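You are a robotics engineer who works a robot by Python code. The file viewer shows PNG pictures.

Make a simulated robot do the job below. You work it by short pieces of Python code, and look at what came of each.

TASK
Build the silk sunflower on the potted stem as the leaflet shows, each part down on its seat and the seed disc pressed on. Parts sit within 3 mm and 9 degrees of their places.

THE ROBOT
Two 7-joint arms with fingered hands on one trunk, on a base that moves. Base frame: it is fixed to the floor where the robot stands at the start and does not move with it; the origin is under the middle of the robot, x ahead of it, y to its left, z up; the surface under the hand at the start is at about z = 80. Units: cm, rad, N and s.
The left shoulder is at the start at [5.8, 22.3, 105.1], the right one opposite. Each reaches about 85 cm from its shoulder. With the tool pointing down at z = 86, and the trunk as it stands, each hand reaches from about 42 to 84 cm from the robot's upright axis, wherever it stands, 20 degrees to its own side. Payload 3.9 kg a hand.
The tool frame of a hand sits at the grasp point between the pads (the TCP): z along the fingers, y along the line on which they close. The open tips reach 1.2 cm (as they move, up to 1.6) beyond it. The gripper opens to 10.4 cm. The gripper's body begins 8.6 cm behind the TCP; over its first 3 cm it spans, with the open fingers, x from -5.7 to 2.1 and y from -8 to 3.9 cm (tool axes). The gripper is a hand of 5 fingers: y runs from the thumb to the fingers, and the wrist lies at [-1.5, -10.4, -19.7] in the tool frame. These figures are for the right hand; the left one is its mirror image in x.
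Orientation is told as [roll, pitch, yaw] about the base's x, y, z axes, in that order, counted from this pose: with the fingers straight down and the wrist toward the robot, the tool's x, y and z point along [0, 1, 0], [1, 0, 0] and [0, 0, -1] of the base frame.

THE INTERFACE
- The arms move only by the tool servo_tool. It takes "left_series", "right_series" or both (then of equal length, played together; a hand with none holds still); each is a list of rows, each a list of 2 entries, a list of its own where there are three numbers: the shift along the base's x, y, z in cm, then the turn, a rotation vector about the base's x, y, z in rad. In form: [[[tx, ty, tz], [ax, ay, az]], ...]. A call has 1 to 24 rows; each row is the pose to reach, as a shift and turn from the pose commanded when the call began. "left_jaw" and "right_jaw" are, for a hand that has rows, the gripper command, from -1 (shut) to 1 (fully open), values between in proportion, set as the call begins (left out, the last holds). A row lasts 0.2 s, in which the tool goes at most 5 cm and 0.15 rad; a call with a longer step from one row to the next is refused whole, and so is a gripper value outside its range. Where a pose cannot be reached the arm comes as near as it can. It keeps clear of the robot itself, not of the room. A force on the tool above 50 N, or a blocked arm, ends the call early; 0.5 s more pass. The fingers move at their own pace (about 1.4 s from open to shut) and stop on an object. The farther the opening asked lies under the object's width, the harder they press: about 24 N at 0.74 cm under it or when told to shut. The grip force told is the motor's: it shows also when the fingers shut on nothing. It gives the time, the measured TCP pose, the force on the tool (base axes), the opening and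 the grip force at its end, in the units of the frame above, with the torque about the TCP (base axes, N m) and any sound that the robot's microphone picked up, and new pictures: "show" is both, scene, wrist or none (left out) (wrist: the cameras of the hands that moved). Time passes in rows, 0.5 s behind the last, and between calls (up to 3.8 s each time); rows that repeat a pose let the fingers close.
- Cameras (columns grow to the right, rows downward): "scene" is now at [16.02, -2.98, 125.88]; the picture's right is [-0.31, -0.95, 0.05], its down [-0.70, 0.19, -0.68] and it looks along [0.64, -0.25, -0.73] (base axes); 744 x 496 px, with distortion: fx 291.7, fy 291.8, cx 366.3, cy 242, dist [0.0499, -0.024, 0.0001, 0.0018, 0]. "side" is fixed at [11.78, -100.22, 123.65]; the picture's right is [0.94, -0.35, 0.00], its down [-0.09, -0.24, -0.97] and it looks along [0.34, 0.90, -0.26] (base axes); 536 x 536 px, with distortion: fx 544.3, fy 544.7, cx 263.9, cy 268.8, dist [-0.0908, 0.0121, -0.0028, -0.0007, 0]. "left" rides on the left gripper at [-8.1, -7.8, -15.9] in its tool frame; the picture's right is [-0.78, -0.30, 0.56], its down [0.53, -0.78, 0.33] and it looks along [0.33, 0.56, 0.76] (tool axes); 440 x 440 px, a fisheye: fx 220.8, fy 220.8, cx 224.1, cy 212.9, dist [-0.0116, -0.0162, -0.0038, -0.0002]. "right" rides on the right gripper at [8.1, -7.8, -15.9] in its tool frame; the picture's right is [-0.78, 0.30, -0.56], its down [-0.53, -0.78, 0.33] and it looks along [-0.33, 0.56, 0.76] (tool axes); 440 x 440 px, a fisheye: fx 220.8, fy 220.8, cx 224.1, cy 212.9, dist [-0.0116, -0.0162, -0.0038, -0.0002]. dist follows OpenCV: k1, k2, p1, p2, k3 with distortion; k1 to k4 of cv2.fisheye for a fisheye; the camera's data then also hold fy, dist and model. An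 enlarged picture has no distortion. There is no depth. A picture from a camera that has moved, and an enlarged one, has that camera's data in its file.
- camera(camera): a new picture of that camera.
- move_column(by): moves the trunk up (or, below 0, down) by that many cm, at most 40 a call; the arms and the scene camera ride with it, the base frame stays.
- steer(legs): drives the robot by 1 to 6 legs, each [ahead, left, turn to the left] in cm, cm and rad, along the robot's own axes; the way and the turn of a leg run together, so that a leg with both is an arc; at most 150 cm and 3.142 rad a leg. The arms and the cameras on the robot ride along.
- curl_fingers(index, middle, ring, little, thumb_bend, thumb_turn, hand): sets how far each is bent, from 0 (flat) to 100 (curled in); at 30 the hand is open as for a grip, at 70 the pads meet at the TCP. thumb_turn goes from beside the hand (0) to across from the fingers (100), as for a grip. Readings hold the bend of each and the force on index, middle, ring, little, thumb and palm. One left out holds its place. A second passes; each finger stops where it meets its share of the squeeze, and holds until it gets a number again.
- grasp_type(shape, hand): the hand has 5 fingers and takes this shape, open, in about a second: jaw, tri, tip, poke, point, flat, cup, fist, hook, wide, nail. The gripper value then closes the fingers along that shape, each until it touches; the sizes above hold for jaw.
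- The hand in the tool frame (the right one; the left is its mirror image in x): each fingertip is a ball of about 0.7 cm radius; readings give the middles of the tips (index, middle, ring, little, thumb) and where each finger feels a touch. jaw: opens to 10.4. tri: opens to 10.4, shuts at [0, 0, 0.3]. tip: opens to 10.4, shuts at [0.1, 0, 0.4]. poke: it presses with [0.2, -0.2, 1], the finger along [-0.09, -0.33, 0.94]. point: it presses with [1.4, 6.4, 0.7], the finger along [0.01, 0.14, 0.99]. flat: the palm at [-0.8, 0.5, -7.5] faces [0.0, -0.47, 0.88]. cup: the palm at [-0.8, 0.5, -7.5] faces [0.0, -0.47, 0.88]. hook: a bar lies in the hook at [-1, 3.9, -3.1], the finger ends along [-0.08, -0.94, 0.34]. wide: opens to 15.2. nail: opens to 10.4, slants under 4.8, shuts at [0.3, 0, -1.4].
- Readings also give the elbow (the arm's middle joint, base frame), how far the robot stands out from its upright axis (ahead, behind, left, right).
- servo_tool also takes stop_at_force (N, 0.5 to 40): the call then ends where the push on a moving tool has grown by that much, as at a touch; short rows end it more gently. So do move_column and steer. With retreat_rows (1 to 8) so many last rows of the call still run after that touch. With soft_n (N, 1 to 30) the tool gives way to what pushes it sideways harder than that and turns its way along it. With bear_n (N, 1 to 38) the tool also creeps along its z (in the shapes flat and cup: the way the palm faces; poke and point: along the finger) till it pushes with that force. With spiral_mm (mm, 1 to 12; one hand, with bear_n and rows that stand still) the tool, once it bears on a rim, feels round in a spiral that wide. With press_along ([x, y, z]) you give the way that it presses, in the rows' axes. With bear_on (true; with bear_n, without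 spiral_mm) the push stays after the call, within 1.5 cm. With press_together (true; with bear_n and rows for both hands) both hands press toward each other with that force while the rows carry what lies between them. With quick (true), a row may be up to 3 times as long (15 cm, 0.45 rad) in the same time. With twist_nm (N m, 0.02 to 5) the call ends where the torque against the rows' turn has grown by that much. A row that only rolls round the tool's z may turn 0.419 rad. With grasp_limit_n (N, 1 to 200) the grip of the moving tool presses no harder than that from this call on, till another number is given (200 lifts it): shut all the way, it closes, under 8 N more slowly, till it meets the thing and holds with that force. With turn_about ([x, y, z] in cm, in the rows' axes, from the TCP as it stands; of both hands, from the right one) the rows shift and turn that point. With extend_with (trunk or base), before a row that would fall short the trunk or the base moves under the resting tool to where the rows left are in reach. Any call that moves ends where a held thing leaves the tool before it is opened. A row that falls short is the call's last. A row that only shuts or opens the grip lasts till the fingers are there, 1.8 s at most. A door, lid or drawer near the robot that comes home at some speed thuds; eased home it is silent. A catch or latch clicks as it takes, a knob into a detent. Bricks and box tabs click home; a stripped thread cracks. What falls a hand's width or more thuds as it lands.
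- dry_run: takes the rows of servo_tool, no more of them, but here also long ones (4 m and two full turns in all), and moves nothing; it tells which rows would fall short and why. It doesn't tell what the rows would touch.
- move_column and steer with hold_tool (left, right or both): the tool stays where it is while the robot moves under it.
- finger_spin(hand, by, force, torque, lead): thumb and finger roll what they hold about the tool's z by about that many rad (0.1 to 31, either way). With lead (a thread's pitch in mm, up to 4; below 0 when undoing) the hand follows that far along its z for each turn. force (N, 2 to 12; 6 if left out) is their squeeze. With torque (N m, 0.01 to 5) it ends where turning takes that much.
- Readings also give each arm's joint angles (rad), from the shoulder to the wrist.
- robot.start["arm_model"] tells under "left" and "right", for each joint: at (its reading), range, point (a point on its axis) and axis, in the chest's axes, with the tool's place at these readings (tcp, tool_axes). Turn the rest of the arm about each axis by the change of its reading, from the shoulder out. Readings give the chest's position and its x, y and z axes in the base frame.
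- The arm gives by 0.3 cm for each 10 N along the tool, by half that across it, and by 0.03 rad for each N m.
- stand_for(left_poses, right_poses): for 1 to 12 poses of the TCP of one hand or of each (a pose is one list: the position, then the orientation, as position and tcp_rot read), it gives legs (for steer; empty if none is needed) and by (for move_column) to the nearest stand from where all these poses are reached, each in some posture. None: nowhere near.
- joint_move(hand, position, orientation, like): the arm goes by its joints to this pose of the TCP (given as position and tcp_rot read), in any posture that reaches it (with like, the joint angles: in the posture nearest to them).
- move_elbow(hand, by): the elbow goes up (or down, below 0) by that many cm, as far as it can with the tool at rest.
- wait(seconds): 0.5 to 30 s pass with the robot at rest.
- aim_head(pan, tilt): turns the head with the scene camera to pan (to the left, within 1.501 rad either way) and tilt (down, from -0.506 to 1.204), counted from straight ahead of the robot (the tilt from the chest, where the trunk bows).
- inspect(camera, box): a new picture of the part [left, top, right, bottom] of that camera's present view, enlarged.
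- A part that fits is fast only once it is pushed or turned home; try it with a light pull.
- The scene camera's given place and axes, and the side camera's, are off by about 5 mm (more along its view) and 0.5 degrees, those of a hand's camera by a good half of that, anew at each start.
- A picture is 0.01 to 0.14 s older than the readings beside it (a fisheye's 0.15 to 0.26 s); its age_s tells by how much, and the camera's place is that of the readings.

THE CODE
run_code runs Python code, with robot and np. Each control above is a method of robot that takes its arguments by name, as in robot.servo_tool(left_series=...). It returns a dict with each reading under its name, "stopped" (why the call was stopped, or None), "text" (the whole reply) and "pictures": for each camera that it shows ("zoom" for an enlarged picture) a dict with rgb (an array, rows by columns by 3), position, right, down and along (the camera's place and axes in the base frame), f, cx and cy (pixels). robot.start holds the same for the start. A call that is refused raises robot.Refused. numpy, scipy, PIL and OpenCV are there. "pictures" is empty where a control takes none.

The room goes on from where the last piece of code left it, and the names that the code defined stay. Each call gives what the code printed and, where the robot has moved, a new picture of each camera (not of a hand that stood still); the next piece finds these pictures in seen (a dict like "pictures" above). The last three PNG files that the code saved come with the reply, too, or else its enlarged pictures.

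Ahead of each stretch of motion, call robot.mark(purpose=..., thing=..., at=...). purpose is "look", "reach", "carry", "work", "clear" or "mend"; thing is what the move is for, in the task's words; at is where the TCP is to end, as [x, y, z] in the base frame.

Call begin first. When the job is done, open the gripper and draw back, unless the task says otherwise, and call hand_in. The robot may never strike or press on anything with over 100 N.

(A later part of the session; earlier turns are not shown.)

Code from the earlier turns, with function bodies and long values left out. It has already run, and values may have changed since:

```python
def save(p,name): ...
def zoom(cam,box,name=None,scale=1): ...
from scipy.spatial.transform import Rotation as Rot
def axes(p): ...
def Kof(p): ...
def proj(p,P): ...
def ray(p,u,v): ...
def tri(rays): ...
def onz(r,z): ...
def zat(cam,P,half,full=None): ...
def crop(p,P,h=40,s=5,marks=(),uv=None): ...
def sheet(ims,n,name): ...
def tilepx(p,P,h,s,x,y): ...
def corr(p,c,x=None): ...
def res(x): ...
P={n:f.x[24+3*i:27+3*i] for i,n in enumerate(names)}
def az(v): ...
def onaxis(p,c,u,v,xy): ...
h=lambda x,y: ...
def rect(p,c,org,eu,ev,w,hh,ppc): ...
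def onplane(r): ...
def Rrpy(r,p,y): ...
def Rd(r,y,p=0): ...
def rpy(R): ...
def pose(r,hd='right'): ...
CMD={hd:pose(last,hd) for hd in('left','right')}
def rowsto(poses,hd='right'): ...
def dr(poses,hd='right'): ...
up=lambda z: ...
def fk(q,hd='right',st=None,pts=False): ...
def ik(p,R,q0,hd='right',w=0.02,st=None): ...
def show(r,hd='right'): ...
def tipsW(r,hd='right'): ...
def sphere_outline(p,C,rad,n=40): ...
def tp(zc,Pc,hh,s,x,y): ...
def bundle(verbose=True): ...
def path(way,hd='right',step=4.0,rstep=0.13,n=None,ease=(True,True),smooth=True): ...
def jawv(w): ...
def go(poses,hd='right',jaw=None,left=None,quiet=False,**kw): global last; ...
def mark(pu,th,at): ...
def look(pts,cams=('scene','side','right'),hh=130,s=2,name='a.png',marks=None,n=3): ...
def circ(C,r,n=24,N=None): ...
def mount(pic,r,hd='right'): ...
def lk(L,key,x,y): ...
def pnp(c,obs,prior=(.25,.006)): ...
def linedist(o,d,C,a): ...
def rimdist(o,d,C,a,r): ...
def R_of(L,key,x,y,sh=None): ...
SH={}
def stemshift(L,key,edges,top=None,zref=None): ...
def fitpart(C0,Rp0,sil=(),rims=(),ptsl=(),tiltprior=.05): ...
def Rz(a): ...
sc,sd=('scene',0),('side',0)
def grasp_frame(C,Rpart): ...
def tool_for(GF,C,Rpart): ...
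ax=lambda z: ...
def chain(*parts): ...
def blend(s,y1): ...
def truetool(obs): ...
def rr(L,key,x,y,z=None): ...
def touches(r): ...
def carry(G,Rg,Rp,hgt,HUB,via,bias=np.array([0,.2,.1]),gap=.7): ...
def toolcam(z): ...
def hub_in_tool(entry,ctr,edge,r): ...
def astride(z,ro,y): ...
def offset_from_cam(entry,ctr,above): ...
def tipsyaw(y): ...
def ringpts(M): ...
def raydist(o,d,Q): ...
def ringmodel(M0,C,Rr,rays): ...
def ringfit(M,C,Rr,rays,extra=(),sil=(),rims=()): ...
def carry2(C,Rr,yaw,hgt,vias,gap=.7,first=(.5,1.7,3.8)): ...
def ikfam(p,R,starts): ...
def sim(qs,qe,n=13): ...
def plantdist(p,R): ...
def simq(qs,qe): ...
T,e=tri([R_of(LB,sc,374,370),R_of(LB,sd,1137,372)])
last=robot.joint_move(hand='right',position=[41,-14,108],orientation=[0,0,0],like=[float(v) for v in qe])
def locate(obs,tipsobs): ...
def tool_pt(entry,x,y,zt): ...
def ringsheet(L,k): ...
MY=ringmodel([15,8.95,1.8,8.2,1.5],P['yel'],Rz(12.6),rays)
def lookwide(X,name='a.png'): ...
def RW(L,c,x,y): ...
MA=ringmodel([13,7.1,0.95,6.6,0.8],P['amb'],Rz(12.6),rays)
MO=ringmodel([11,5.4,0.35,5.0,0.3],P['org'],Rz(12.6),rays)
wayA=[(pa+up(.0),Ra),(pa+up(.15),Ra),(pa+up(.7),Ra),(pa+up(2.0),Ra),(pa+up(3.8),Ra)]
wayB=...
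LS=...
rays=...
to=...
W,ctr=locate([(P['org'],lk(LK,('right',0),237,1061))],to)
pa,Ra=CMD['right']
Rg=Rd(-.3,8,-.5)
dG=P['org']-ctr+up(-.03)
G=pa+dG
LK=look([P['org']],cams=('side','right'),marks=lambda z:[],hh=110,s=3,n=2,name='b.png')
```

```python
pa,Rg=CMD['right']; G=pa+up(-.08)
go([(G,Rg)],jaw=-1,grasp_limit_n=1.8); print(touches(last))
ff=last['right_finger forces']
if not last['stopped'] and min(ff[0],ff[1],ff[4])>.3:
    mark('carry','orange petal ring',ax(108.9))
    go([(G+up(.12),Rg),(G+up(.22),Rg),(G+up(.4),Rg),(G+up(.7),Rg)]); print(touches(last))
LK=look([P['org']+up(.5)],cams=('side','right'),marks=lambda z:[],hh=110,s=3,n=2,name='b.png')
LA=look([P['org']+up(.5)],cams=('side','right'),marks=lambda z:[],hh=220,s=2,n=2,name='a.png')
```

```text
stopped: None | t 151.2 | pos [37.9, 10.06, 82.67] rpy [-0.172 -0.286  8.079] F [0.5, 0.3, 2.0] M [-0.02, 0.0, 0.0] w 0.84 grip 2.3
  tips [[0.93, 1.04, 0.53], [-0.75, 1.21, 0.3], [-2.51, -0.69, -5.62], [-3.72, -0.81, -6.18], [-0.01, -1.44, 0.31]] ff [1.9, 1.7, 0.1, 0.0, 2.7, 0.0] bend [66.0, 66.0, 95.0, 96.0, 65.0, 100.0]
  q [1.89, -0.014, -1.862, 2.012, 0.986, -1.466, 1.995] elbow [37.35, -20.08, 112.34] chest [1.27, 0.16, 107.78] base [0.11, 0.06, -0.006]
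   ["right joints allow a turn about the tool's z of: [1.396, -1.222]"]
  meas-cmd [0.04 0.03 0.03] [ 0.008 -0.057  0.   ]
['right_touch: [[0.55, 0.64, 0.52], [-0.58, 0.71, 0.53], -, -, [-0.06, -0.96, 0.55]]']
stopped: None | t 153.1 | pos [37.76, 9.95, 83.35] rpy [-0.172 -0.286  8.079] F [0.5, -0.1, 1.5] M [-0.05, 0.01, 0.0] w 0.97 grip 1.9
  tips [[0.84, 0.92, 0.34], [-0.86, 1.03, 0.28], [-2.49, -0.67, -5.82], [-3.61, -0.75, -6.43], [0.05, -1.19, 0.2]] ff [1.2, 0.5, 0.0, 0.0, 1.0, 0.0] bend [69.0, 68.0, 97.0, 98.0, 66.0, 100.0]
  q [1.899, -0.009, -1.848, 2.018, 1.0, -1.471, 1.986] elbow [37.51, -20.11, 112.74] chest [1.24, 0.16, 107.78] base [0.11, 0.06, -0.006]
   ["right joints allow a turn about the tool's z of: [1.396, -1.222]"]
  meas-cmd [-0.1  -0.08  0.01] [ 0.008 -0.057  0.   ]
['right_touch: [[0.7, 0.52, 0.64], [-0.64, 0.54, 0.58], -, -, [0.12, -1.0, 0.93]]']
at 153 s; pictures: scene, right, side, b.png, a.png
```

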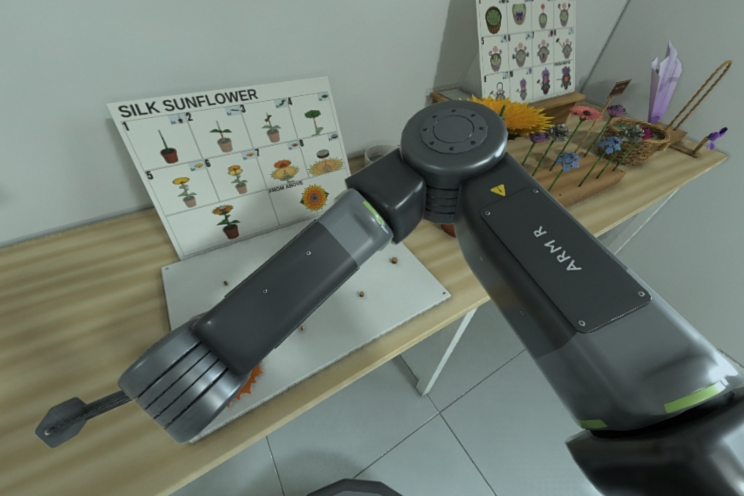

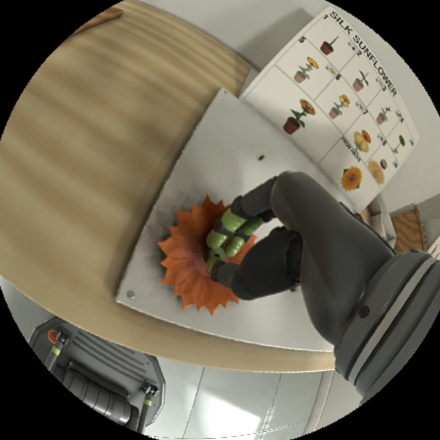

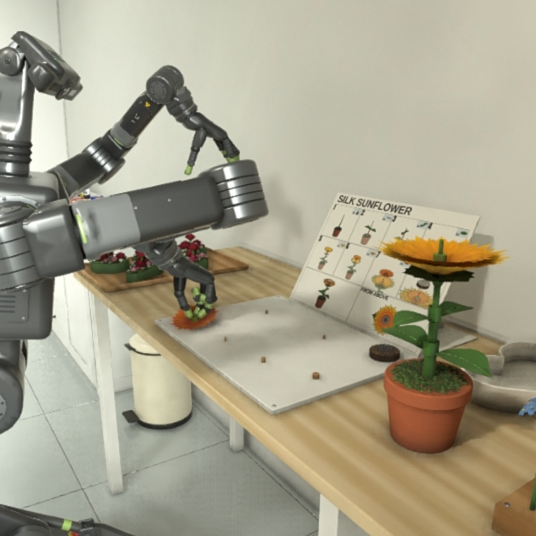

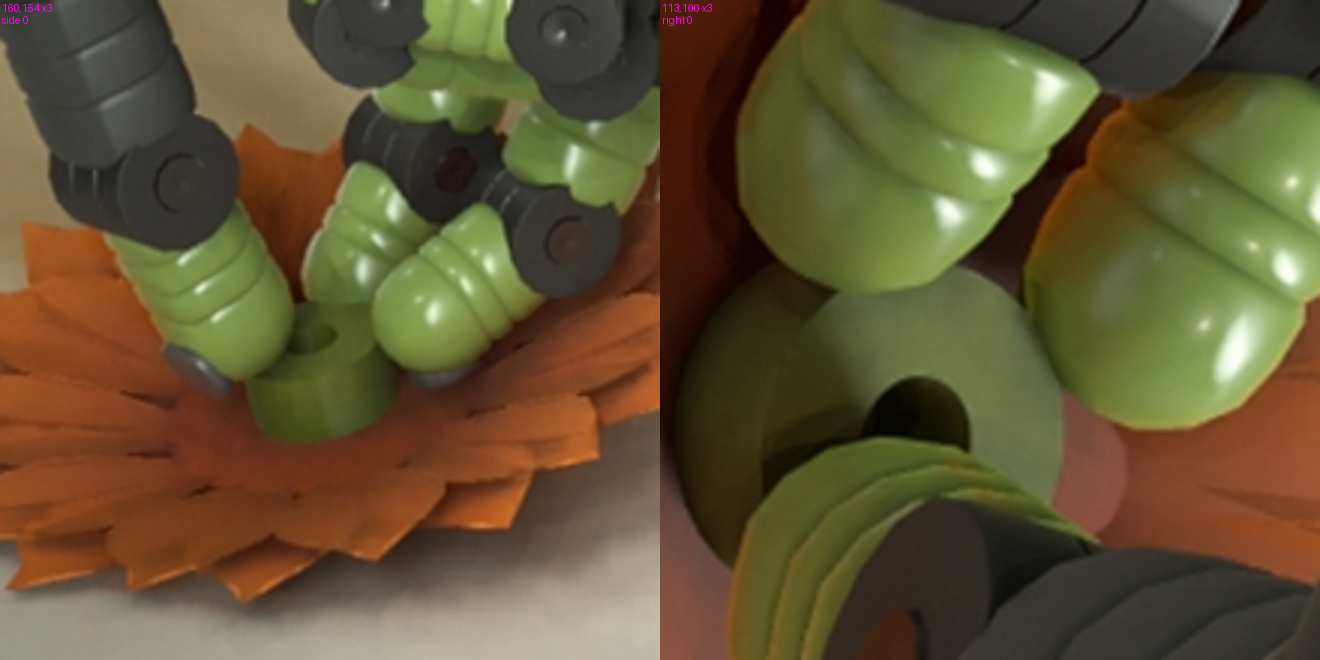

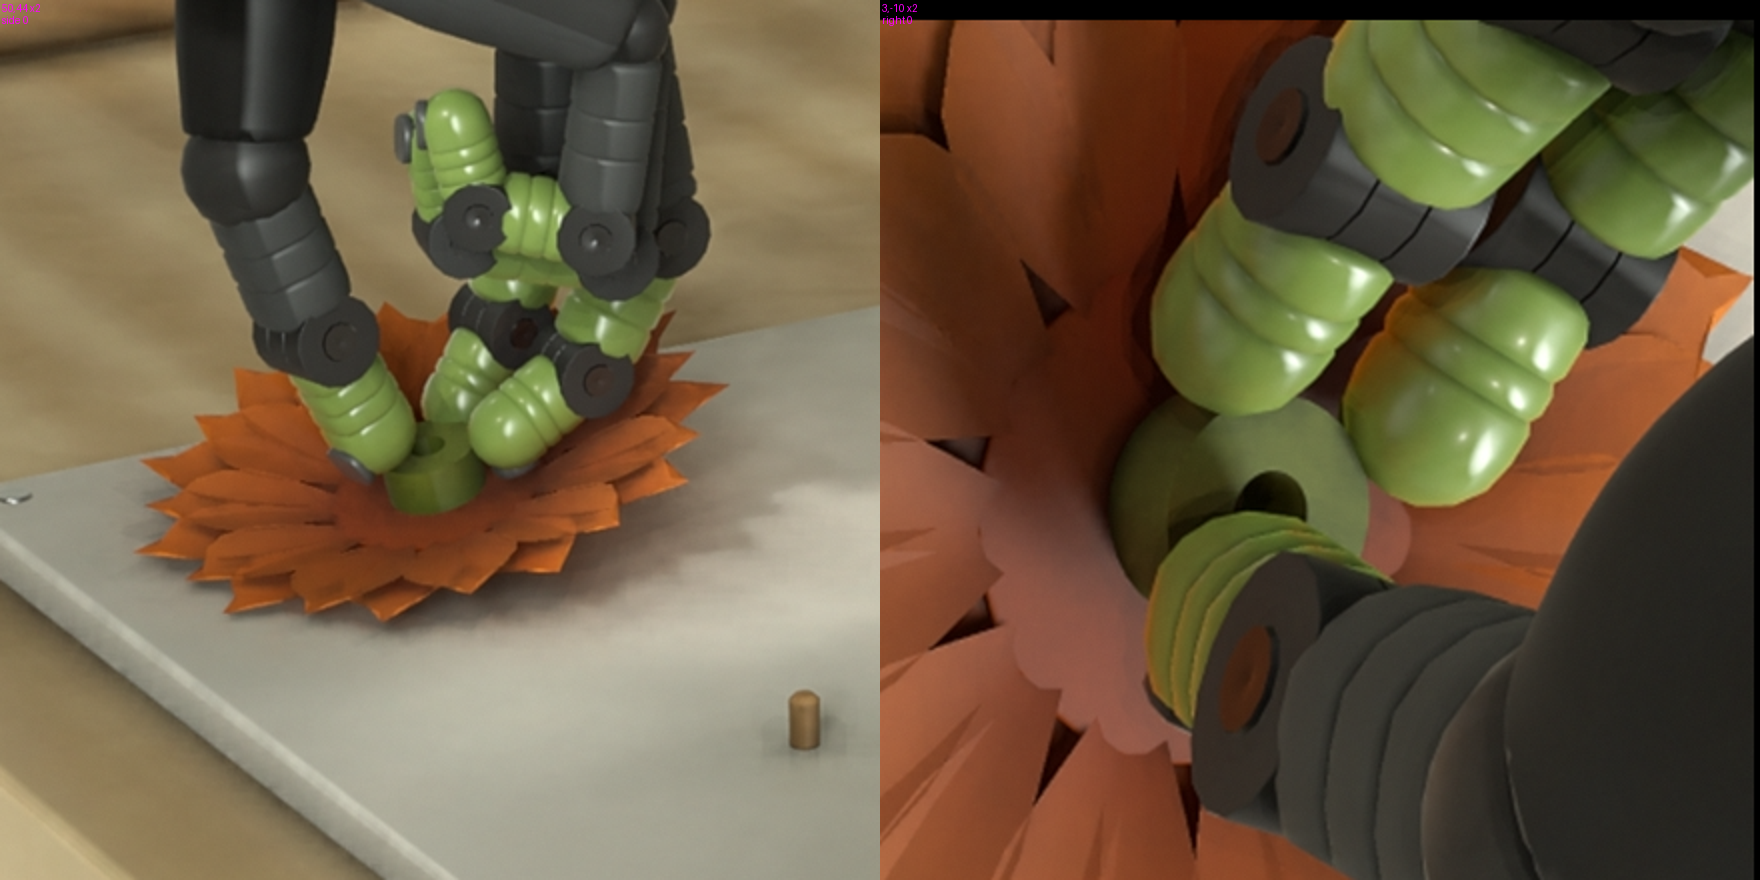

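```python
SH.clear()
rays=[R_of(LA,sd,*q) for q in[(236,368),(195,417),(140,461),(147,505),(135,552),(187,579),(224,613),(305,614),(384,622),(473,594),(560,573),(620,526),(689,482),(698,435),(729,383),(694,351),(674,310),(385,302)]]
Rt=Rot.from_rotvec(np.radians([8,-18,0])).as_matrix()
C,Rr=ringfit(MO,P['org']+[-.3,0,.7],Rt@Rz(12.6),rays,[(R_of(LK,sd,311,338),[0,0,0]),((P['org']+[0,0,30],np.array([0,0,-1.])),[0,0,-1.15])])
print('bottom centre',C-1.15*Rr[:,2], 'lowest tip',(ringpts(MO)@Rr.T+C)[:,2].min())
print(tool_pt(LK['right',0],915,435,.6))
```

```text
res [-0.01 -0.01 -0.03 -0.02  0.   -0.01 -0.01  0.   -0.    0.01 -0.01 -0.03  0.01 -0.01 -0.02  0.02 -0.01 -0.03  0.02 -0.01 -0.    0.01  0.01  0.04
 -0.    0.    0.   -0.01 -0.01 -0.03 -0.03  0.   -0.01 -0.01  0.   -0.01 -0.   -0.   -0.   -0.01  0.03  0.07  0.02  0.    0.02 -0.    0.01  0.03
  0.01  0.01  0.04 -0.    0.    0.    0.02 -0.    0.01 -0.01  0.    0.  ]
top [37.736  9.848 82.703] axis [-0.235 -0.143  0.962] tilt deg 15.934887209905712 yaw 17.370220399918768
[6, 7, 8, 9, 10, 11, 12, 13, 14, 15, 16, 17, 18, 19, 20, 21, 0, 4]
bottom centre [38.006 10.012 81.597] lowest tip 81.1800816483914
[ 0.066 -0.338  0.6  ]
at 153 s; pictures: none, as the robot has not moved
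```

```python
pa,Rg=CMD['right']
mark('mend','orange petal ring',G)
go([(pa+up(-.05),Rg),(pa+up(-.1),Rg)],jaw=jawv(2.1)); print(touches(last))
LK=look([P['org']+up(.3)],cams=('side','right'),marks=lambda z:[(proj(z,P['org']),(255,0,0))],hh=130,s=3,n=2,name='b.png')
LA=look([P['org']+up(.3)],cams=('side',),marks=lambda z:[(proj(z,ringpts(MO)@Rz(12.6).T+P['org']),(0,0,255))],hh=220,s=2,n=1,name='a.png')
LK2=look([P[k] for k in ('org','s1','s4')],cams=('right',),hh=100,s=2,n=3,name='c.png')
```

```text
stopped: None | t 154.4 | pos [37.75, 9.97, 83.07] rpy [-0.172 -0.229  8.079] F [-0.2, -0.4, -1.0] M [0.01, 0.0, -0.02] w 1.95 grip 0.1
  tips [[0.9, 1.69, 0.42], [-0.9, 1.72, 0.47], [-2.43, -0.73, -5.48], [-3.61, -0.81, -6.19], [0.06, -1.91, 0.24]] ff [0.0, 0.1, 0.0, 0.0, 0.1, 0.0] bend [62.0, 62.0, 95.0, 96.0, 62.0, 100.0]
  q [1.895, -0.01, -1.852, 2.016, 0.997, -1.471, 1.99] elbow [36.97, -20.19, 112.6] chest [1.24, 0.16, 107.78] base [0.11, 0.06, -0.006]
   ["right joints allow a turn about the tool's z of: [1.396, -1.222]"]
  meas-cmd [-0.11 -0.06 -0.17] [0. 0. 0.]
[]
at 154 s; pictures: scene, right, side, b.png, a.png, c.png
```

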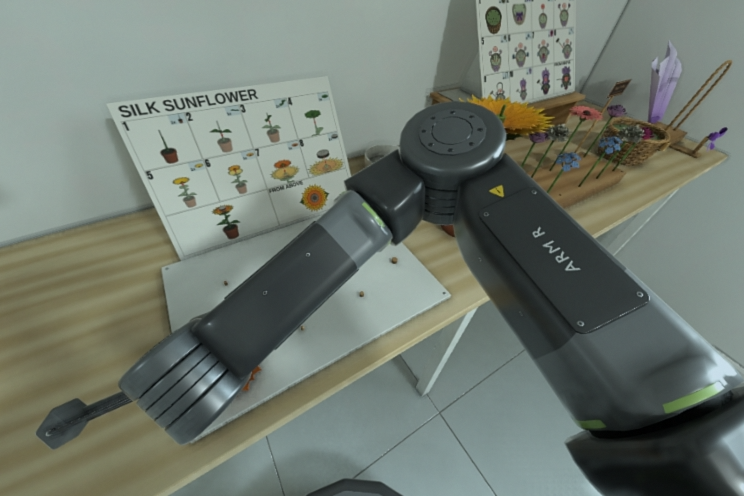

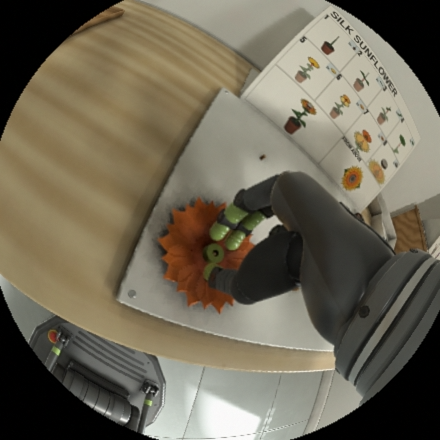

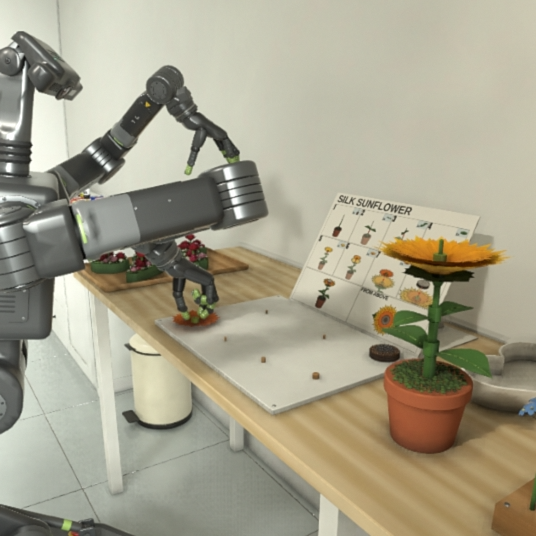

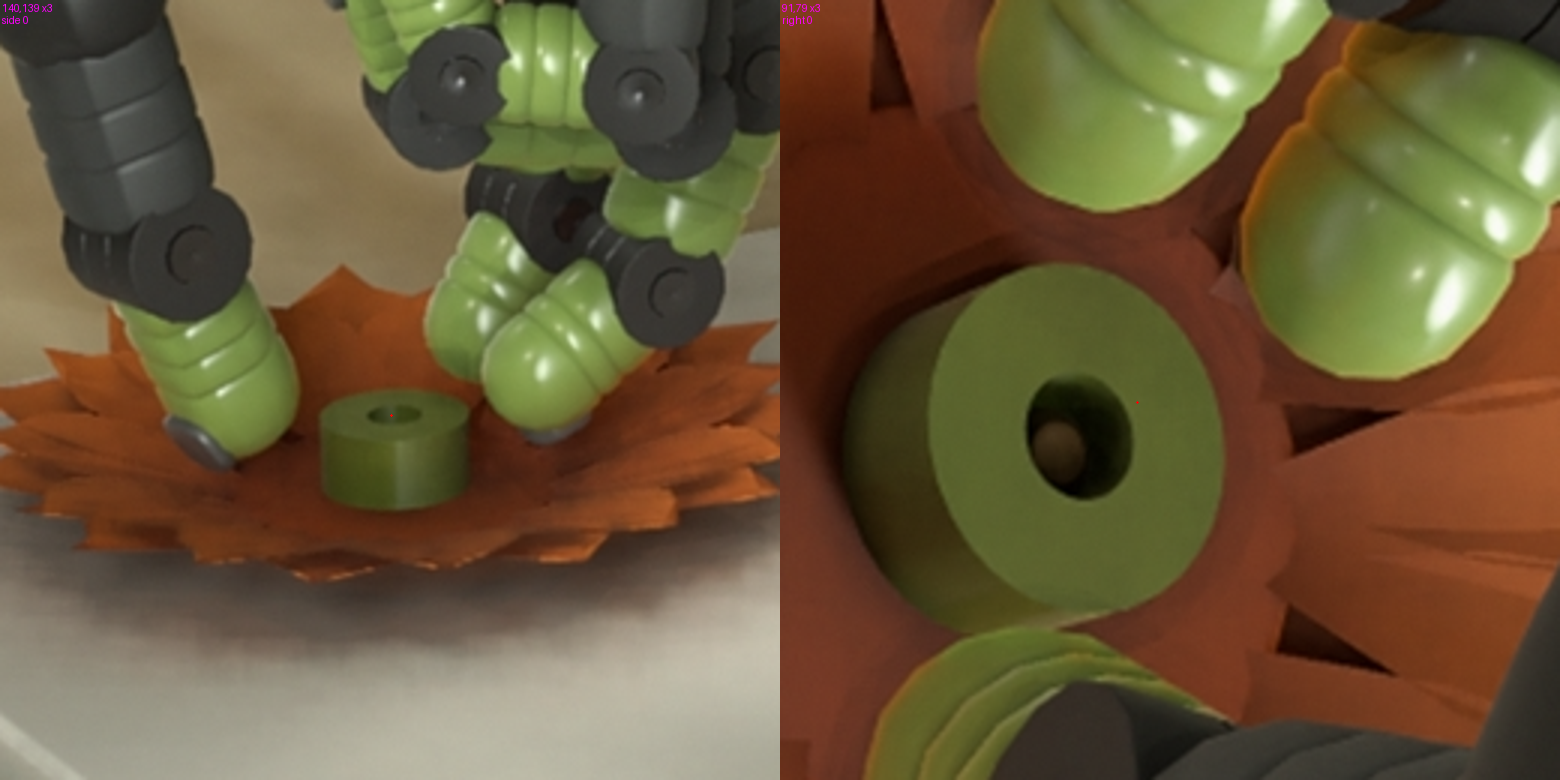

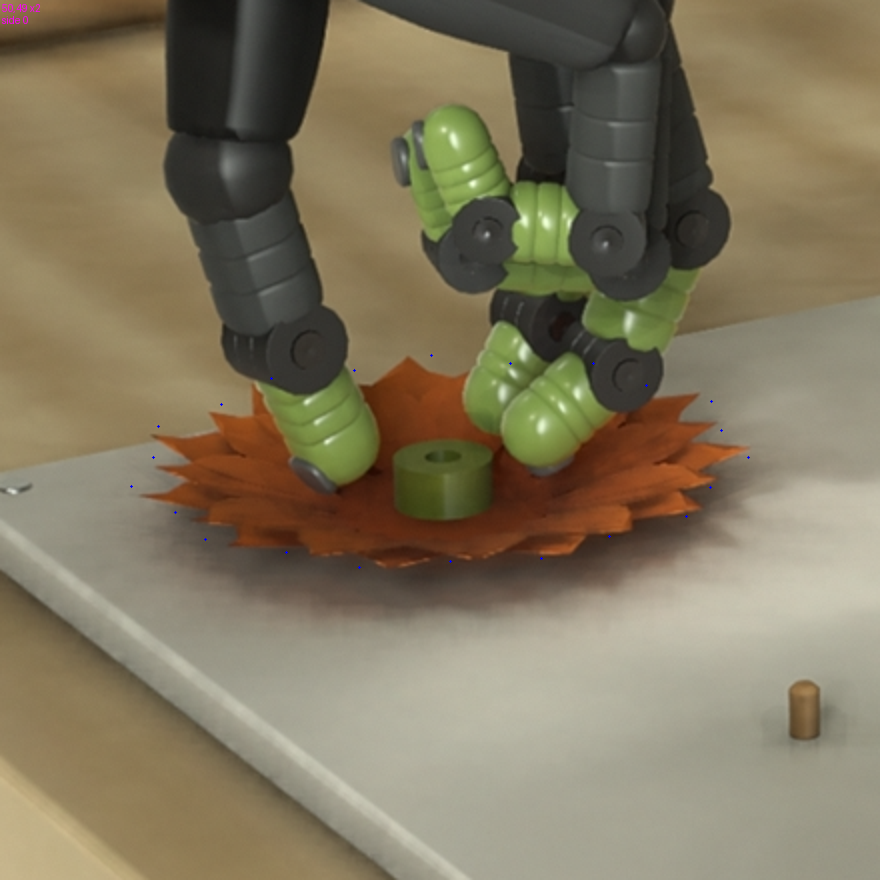

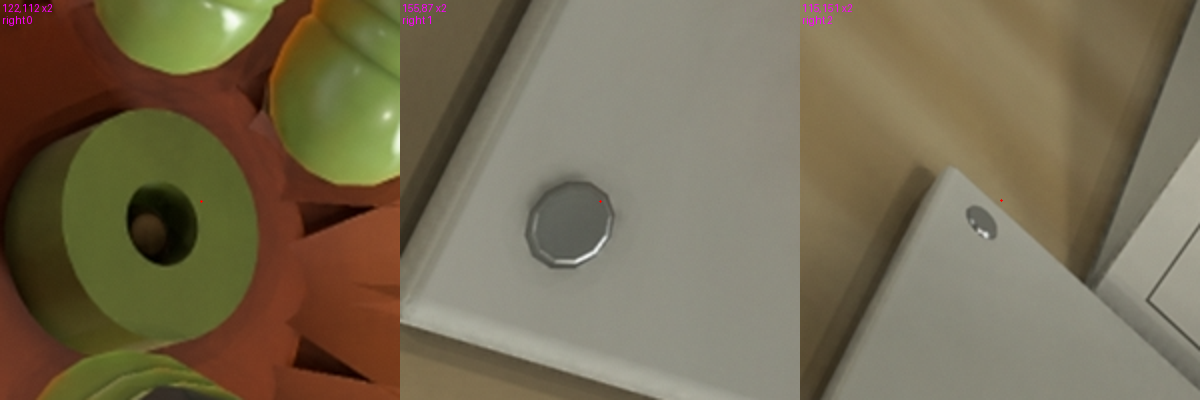

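```python
SH.clear()
rays=[R_of(LA,sd,*q) for q in[(408,356),(208,413),(150,435),(157,467),(140,496),(195,520),(230,546),(700,393),(715,424),(751,447),(704,513),(574,554)]]
C,Rr=ringfit(MO,P['org'],Rz(17),rays,[(R_of(LK,sd,395,414),[0,0,0]),((P['org']+[0,0,30],np.array([0,0,-1.])),[0,0,-1.15])])
to=[(0,'side',lk(LK,('side',0),482,325)),(1,'side',lk(LK,('side',0),541,373)),(2,'side',lk(LK,('side',0),240,400)),(0,'right',lk(LK,('right',0),1100,88)),(1,'right',lk(LK,('right',0),1367,255)),(2,'right',lk(LK,('right',0),1030,800))]
W,ctr=locate([(P['s1'],lk(LK2,('right',1),569,224)),(P['s4'],lk(LK2,('right',2),981,222)),(P['org']+[.03,0,0],lk(LK,('right',0),1079,437))],to); print(W,'need',P['org']+[.03,0,0]-ctr)
print('hub in tool',tool_pt(LK['right',0],1079,437,.95))
```

```text
res [ 0.01 -0.01 -0.03 -0.02  0.   -0.    0.    0.    0.01 -0.02 -0.02 -0.05 -0.    0.    0.01  0.   -0.02 -0.05  0.01 -0.   -0.01  0.01 -0.01 -0.01
 -0.01  0.02  0.05  0.03 -0.    0.01 -0.07  0.04  0.04  0.01 -0.01 -0.02  0.02 -0.    0.01  0.    0.05  0.  ]
top [38.054  9.999 82.217] axis [ 0.003 -0.003  1.   ] tilt deg 0.25094943112575196 yaw 18.048204292308732
[4, 7, 8, 9, 10, 11, 12, 0, 21, 20, 18, 16]
true-cmd [ 0.08  -0.109  0.024] [ 0.086 -0.245  0.006] res [ 0.4  0.1  0.4  0.9  0.6  3.6  0.6  0.3 54. ]
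tips tool [[0.9287284744257562, 1.5866693206303768, 0.46679617280562397], [-0.8824688702479369, 1.6198773562158748, 0.5007559377523757], [1.6546709879389783, -1.1841356927259659, 0.9532605154014715]]
[[39.384 11.063 82.808]
 [39.672  9.275 82.778]
 [36.543 11.392 82.297]] need [-0.152 -0.797 -0.321]
hub in tool [0.126 0.048 0.95 ]
at 154 s; pictures: none, as the robot has not moved
```

```python
pa,Ra=CMD['right']; err_up=np.array(last['right_position'])-pa; print(err_up)
Rg=Rot.from_rotvec(np.radians([0,-.4,0])).as_matrix()@Ra
G=pa+[.09,.05,-.56]
go([(pa+[.09,.05,-.2],Rg),(G+up(.15),Rg),(G,Rg)],stop_at_force=12); print(touches(last))
if not last['stopped']:
    go([(G+up(.03),Rg)],jaw=-1,grasp_limit_n=1.8); print(touches(last))
LK=look([P['org']],cams=('side','right'),marks=lambda z:[],hh=110,s=3,n=2,name='b.png')
```

```text
[-0.11 -0.06 -0.17]
stopped: None | t 155.4 | pos [37.76, 10.08, 82.61] rpy [ 0.057 -0.917  7.62 ] F [-0.3, -0.1, 3.3] M [-0.03, 0.09, 0.01] w 1.97 grip 0.0
  tips [[0.9, 1.69, 0.42], [-0.9, 1.72, 0.47], [-2.43, -0.73, -5.48], [-3.61, -0.81, -6.19], [-0.03, -1.79, 0.37]] ff [0.2, 0.3, 0.0, 0.1, 3.6, 0.1] bend [62.0, 62.0, 95.0, 96.0, 62.0, 100.0]
  q [1.887, -0.017, -1.861, 2.016, 0.976, -1.478, 2.009] elbow [37.38, -19.78, 112.18] chest [1.2, 0.14, 107.79] base [0.11, 0.06, -0.006]
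   ["right joints allow a turn about the tool's z of: [1.396, -1.222]"]
  meas-cmd [-0.19  0.   -0.07] [ 0.323 -0.25  -0.455]
['right_touch: [-, [-1.31, 1.48, 1.23], -, -, [0.31, -2.24, 1.21]]']
stopped: None | t 156.1 | pos [37.82, 10.07, 82.62] rpy [ 0.057 -0.917  7.62 ] F [0.5, -0.8, 2.1] M [-0.01, 0.04, 0.02] w 0.98 grip 2.2
  tips [[1.0, 1.12, 0.37], [-0.99, 1.24, 0.46], [-2.43, -0.73, -5.48], [-3.61, -0.81, -6.19], [0.02, -1.49, 0.28]] ff [1.4, 0.3, 0.1, 0.0, 3.3, 0.0] bend [66.0, 65.0, 95.0, 96.0, 65.0, 100.0]
  q [1.885, -0.017, -1.862, 2.014, 0.974, -1.477, 2.011] elbow [37.54, -19.81, 112.38] chest [1.24, 0.16, 107.78] base [0.11, 0.06, -0.006]
   ["right joints allow a turn about the tool's z of: [1.396, -1.222]"]
  meas-cmd [-0.13 -0.01 -0.09] [ 0.323 -0.25  -0.455]
['right_touch: [[0.54, 0.54, 0.59], [-0.51, 0.78, 0.5], -, -, [0.05, -1.44, 0.89]]']
at 156 s; pictures: scene, right, side, b.png
```

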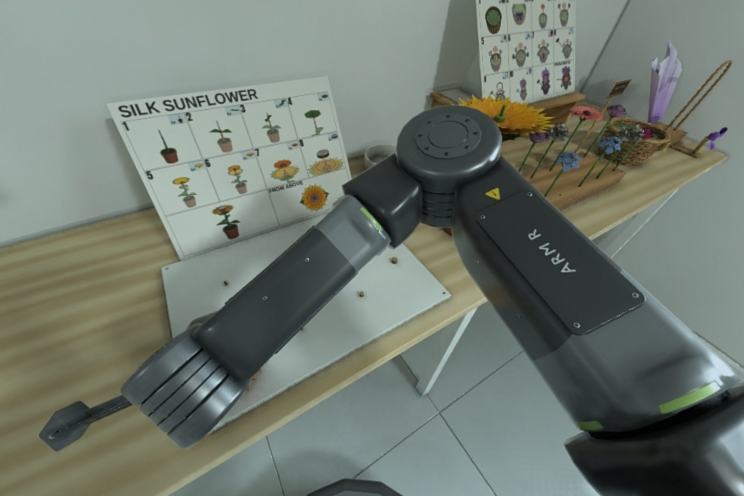

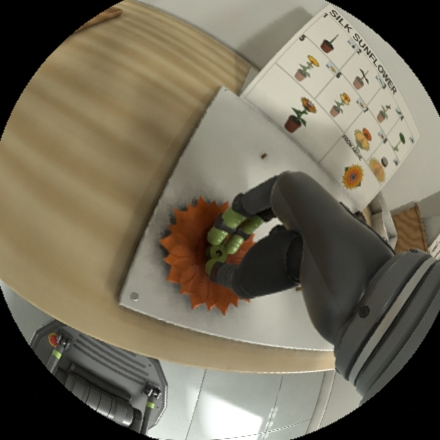

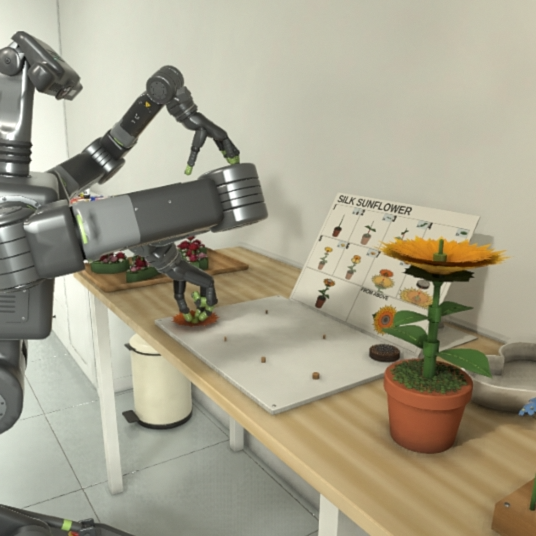

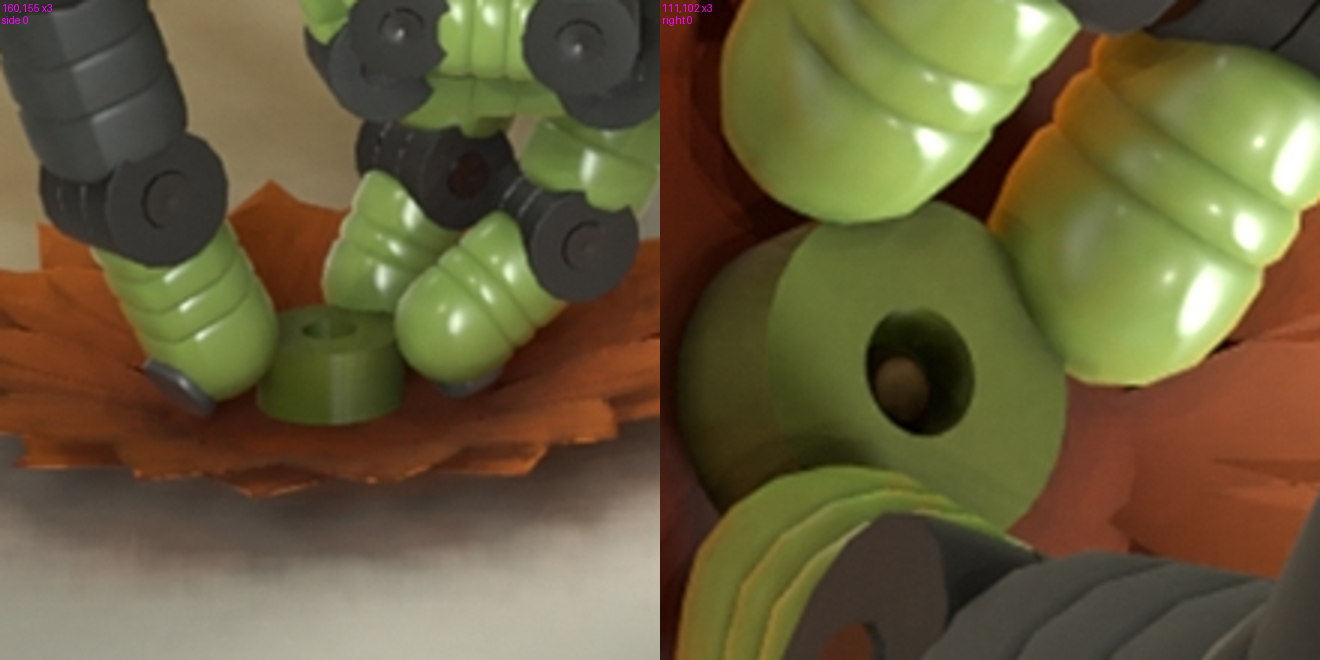

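```python
b=np.array([.03,.04,0])
mark('carry','orange petal ring',ax(108.9))
go([(G+up(.12)+b*.5,Rg),(G+up(.2)+b,Rg),(G+up(.28)+b,Rg),(G+up(.42)+b,Rg),(G+up(.7)+b,Rg)]); print(touches(last))
LK=look([P['org']+up(.5)],cams=('side','right'),marks=lambda z:[],hh=110,s=3,n=2,name='b.png')
LA=look([P['org']+up(.5)],cams=('side',),marks=lambda z:[],hh=220,s=2,n=1,name='a.png')
```

```text
stopped: None | t 157.6 | pos [37.71, 10.08, 83.29] rpy [ 0.    -0.802  7.62 ] F [-0.5, -0.1, -0.1] M [0.01, -0.01, -0.02] w 0.97 grip 1.5
  tips [[0.94, 1.16, 0.37], [-0.89, 1.29, 0.51], [-2.49, -0.72, -5.79], [-3.56, -0.8, -6.34], [-0.05, -1.37, 0.28]] ff [0.6, 1.3, 0.0, 0.0, 1.6, 0.1] bend [66.0, 65.0, 97.0, 98.0, 66.0, 100.0]
  q [1.895, -0.014, -1.847, 2.016, 0.99, -1.484, 2.0] elbow [37.25, -20.04, 112.22] chest [1.24, 0.16, 107.78] base [0.11, 0.06, -0.006]
   ["right joints allow a turn about the tool's z of: [1.396, -1.222]"]
  meas-cmd [-0.27 -0.04 -0.09] [ 0.25  -0.144 -0.456]
['right_touch: [[0.6, 0.69, 0.68], [-0.53, 0.77, 0.61], -, -, [-0.18, -0.78, 0.57]]']
at 158 s; pictures: scene, right, side, b.png, a.png
```

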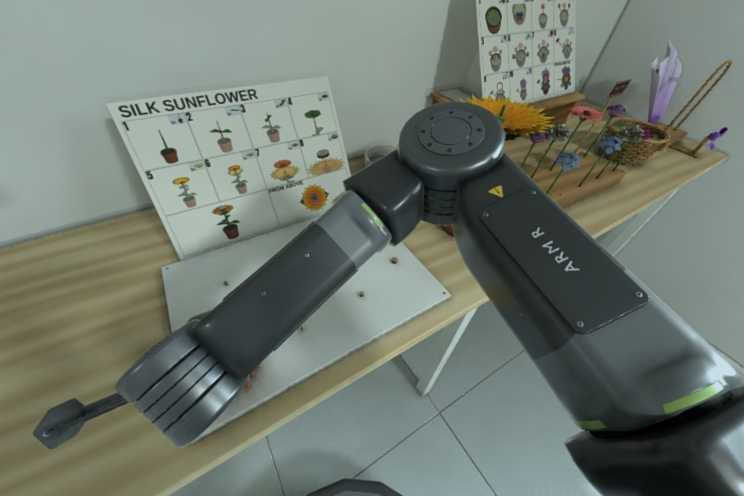

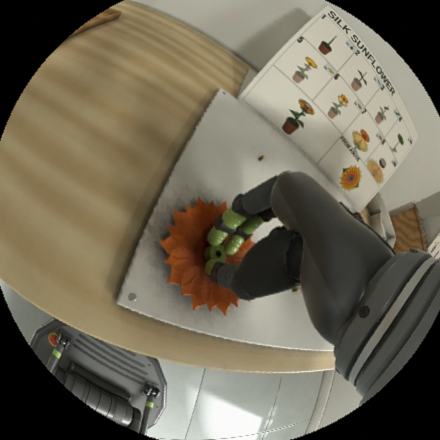

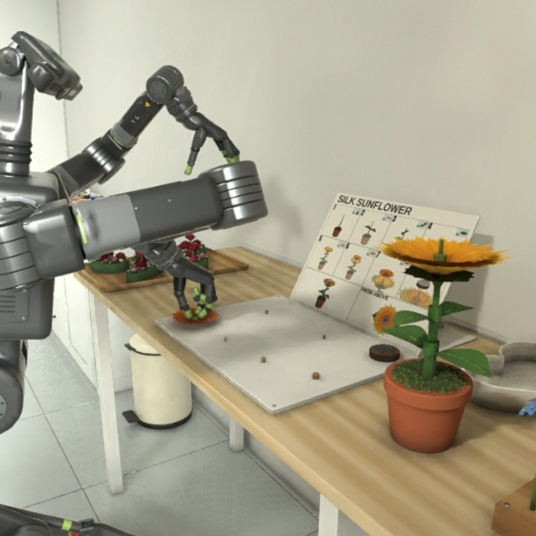

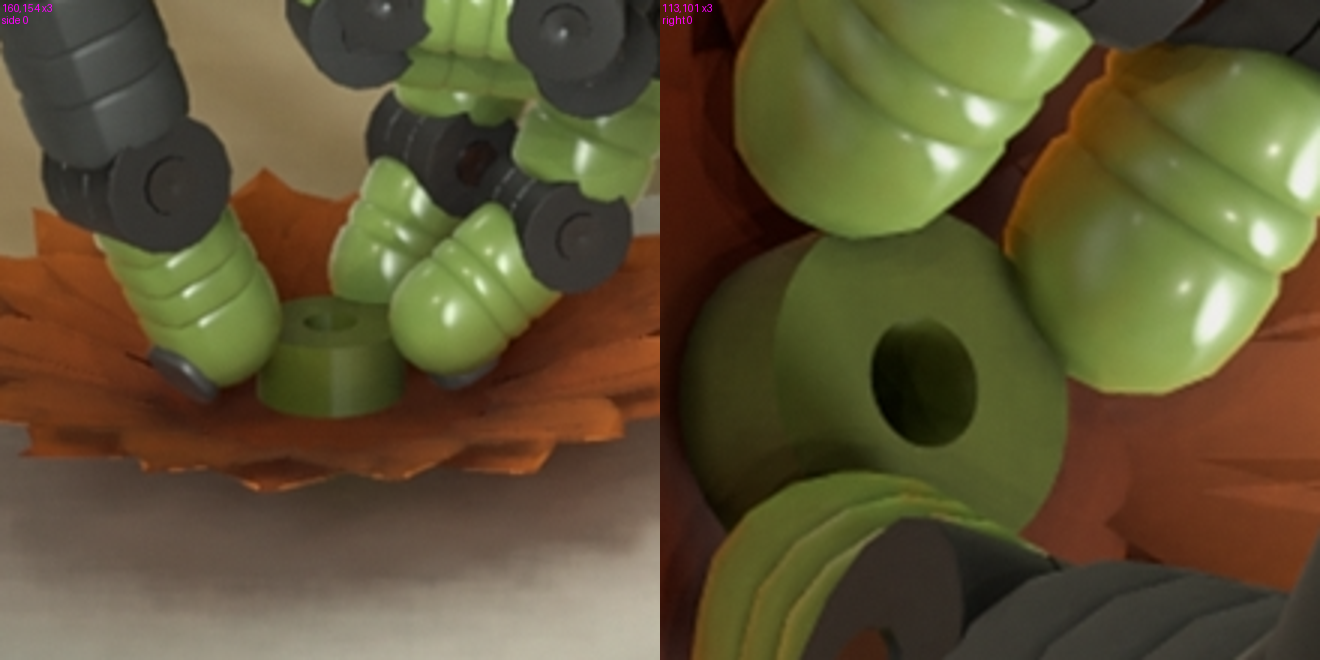

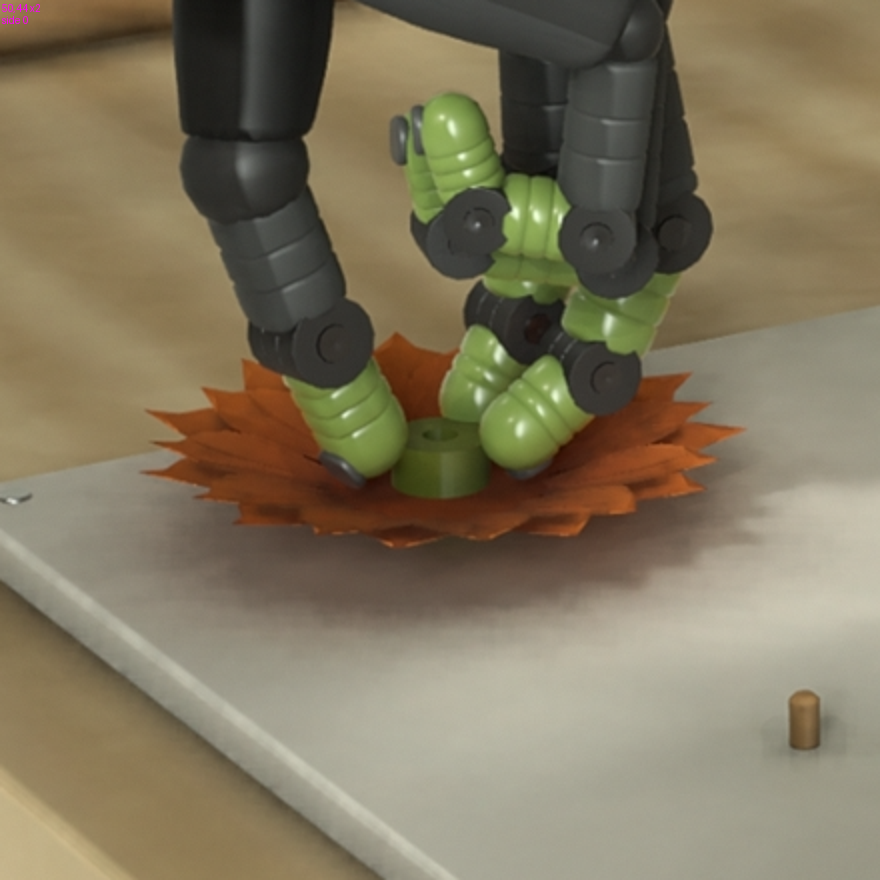

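```python
SH.clear()
rays=[R_of(LA,sd,*q) for q in[(396,332),(243,359),(202,388),(145,409),(151,443),(141,473),(196,498),(234,523),(692,373),(712,402),(746,429),(717,460),(706,489)]]
C,Rr=ringfit(MO,P['org']+up(.6),Rz(20),rays,[(R_of(LK,sd,329,322),[0,0,0]),((P['org']+[0,0,30],np.array([0,0,-1.])),[0,0,-1.15])])
Tk=T.copy(); T=Tk+[-.15,-.1,0]
way,H,GF=carry2(C,Rr,.2,1.15,[([38.8,8.0,92],.1),([43,-4,103],.4),([50.5,-23,111.2],.75)],gap=.65,first=(.5,1.6))
T=Tk
t=robot.dry_run(right_series=rowsto(way))['text']; print(len(way),t)
for p_,R_ in way: print(p_,np.degrees(rpy(R_)).round(1))
tilt=np.degrees(np.arccos(Rr[2,2]))
if t.startswith('every') and tilt<5:
    go(way); print(touches(last))
    LA=lookwide(T+up(1.7))
    LB=look([T+up(.9)],cams=('scene','side'),marks=lambda z:[],hh=95,s=4,n=2,name='b.png')
```

```text
res [ 0.01 -0.   -0.   -0.   -0.01 -0.02 -0.02 -0.01 -0.03  0.03 -0.01 -0.   -0.02 -0.   -0.02 -0.02 -0.01 -0.03 -0.01 -0.02 -0.06  0.02 -0.01 -0.03
 -0.01  0.01  0.01  0.01  0.    0.02 -0.    0.02  0.05 -0.    0.03  0.07  0.01  0.01  0.04  0.01  0.01  0.03 -0.01 -0.   -0.  ]
top [38.02   9.997 82.837] axis [ 0.016 -0.018  1.   ] tilt deg 1.3802845806666053 yaw 19.534315064687725
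[4, 6, 7, 8, 9, 10, 11, 12, 0, 21, 20, 19, 18]
20 every row is in reach
right fingertips at the last pose, as now bent (base frame): [[59.4, -43.4, 111.1], [59.1, -45.2, 111.1], [56.7, -46.1, 117.4], [56.3, -47.2, 118.0], [56.6, -43.7, 111.2]]
[37.98 10.12 83.88] [-0.2 -0.6  8.1]
[37.98 10.12 84.98] [-0.2 -0.6  8.1]
[38.343  9.209 88.926] [-0.3 -0.7  7.1]
[38.925  7.664 92.638] [-0.4 -0.7  5.9]
[39.763  5.282 95.82 ] [-0.5 -0.7  4.5]
[40.75   2.398 98.512] [-0.5 -0.8  3.1]
[ 41.833  -0.736 100.872] [-0.6 -0.8  1.7]
[ 43.001  -4.002 103.001] [-0.7 -0.9  0.4]
[ 44.269  -7.327 104.975] [-0.8 -0.9 -1. ]
[ 45.619 -10.709 106.794] [-0.9 -1.  -2.3]
[ 47.023 -14.167 108.419] [-0.9 -1.  -3.5]
[ 48.454 -17.718 109.798] [-1.  -1.1 -4.7]
[ 49.886 -21.375 110.861] [-1.1 -1.2 -5.9]
[ 51.277 -25.131 111.58 ] [-1.1 -1.2 -7.1]
[ 52.613 -28.931 112.169] [-1.2 -1.3 -8.2]
[ 53.951 -32.757 112.532] [-1.3 -1.3 -9.3]
[ 55.34  -36.582 112.535] [ -1.3  -1.4 -10.1]
[ 56.76  -40.384 112.236] [ -1.3  -1.4 -10.7]
[ 57.678 -42.842 111.906] [ -1.4  -1.4 -11.1]
[ 58.088 -43.945 111.581] [ -1.4  -1.4 -11.2]
stopped: None | t 162.7 | pos [58.0, -44.05, 111.54] rpy [ -1.49   -1.604 -11.459] F [-1.5, -0.2, -0.7] M [0.01, 0.0, 0.02] w 0.96 grip 1.7
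  tips [[0.94, 1.16, 0.37], [-0.84, 1.19, 0.41], [-2.49, -0.72, -5.79], [-3.56, -0.8, -6.34], [-0.05, -1.37, 0.28]] ff [0.6, 1.1, 0.0, 0.1, 1.5, 0.1] bend [66.0, 65.0, 97.0, 98.0, 66.0, 100.0]
  q [2.187, 1.03, -1.525, 1.318, 1.368, -1.484, 0.445] elbow [21.19, -49.11, 116.26] chest [1.09, 0.0, 108.13] base [0.11, 0.06, -0.006]
   ["right joints allow a turn about the tool's z of: [1.92, -1.222]"]
  meas-cmd [-0.088 -0.105 -0.041] [-0.162 -0.166 -0.233]
['right_touch: [[0.6, 0.73, 0.59], [-0.42, 0.86, 0.65], -, -, [-0.15, -0.85, 0.6]]']
at 163 s; pictures: scene, right, side, a.png, b.png
```

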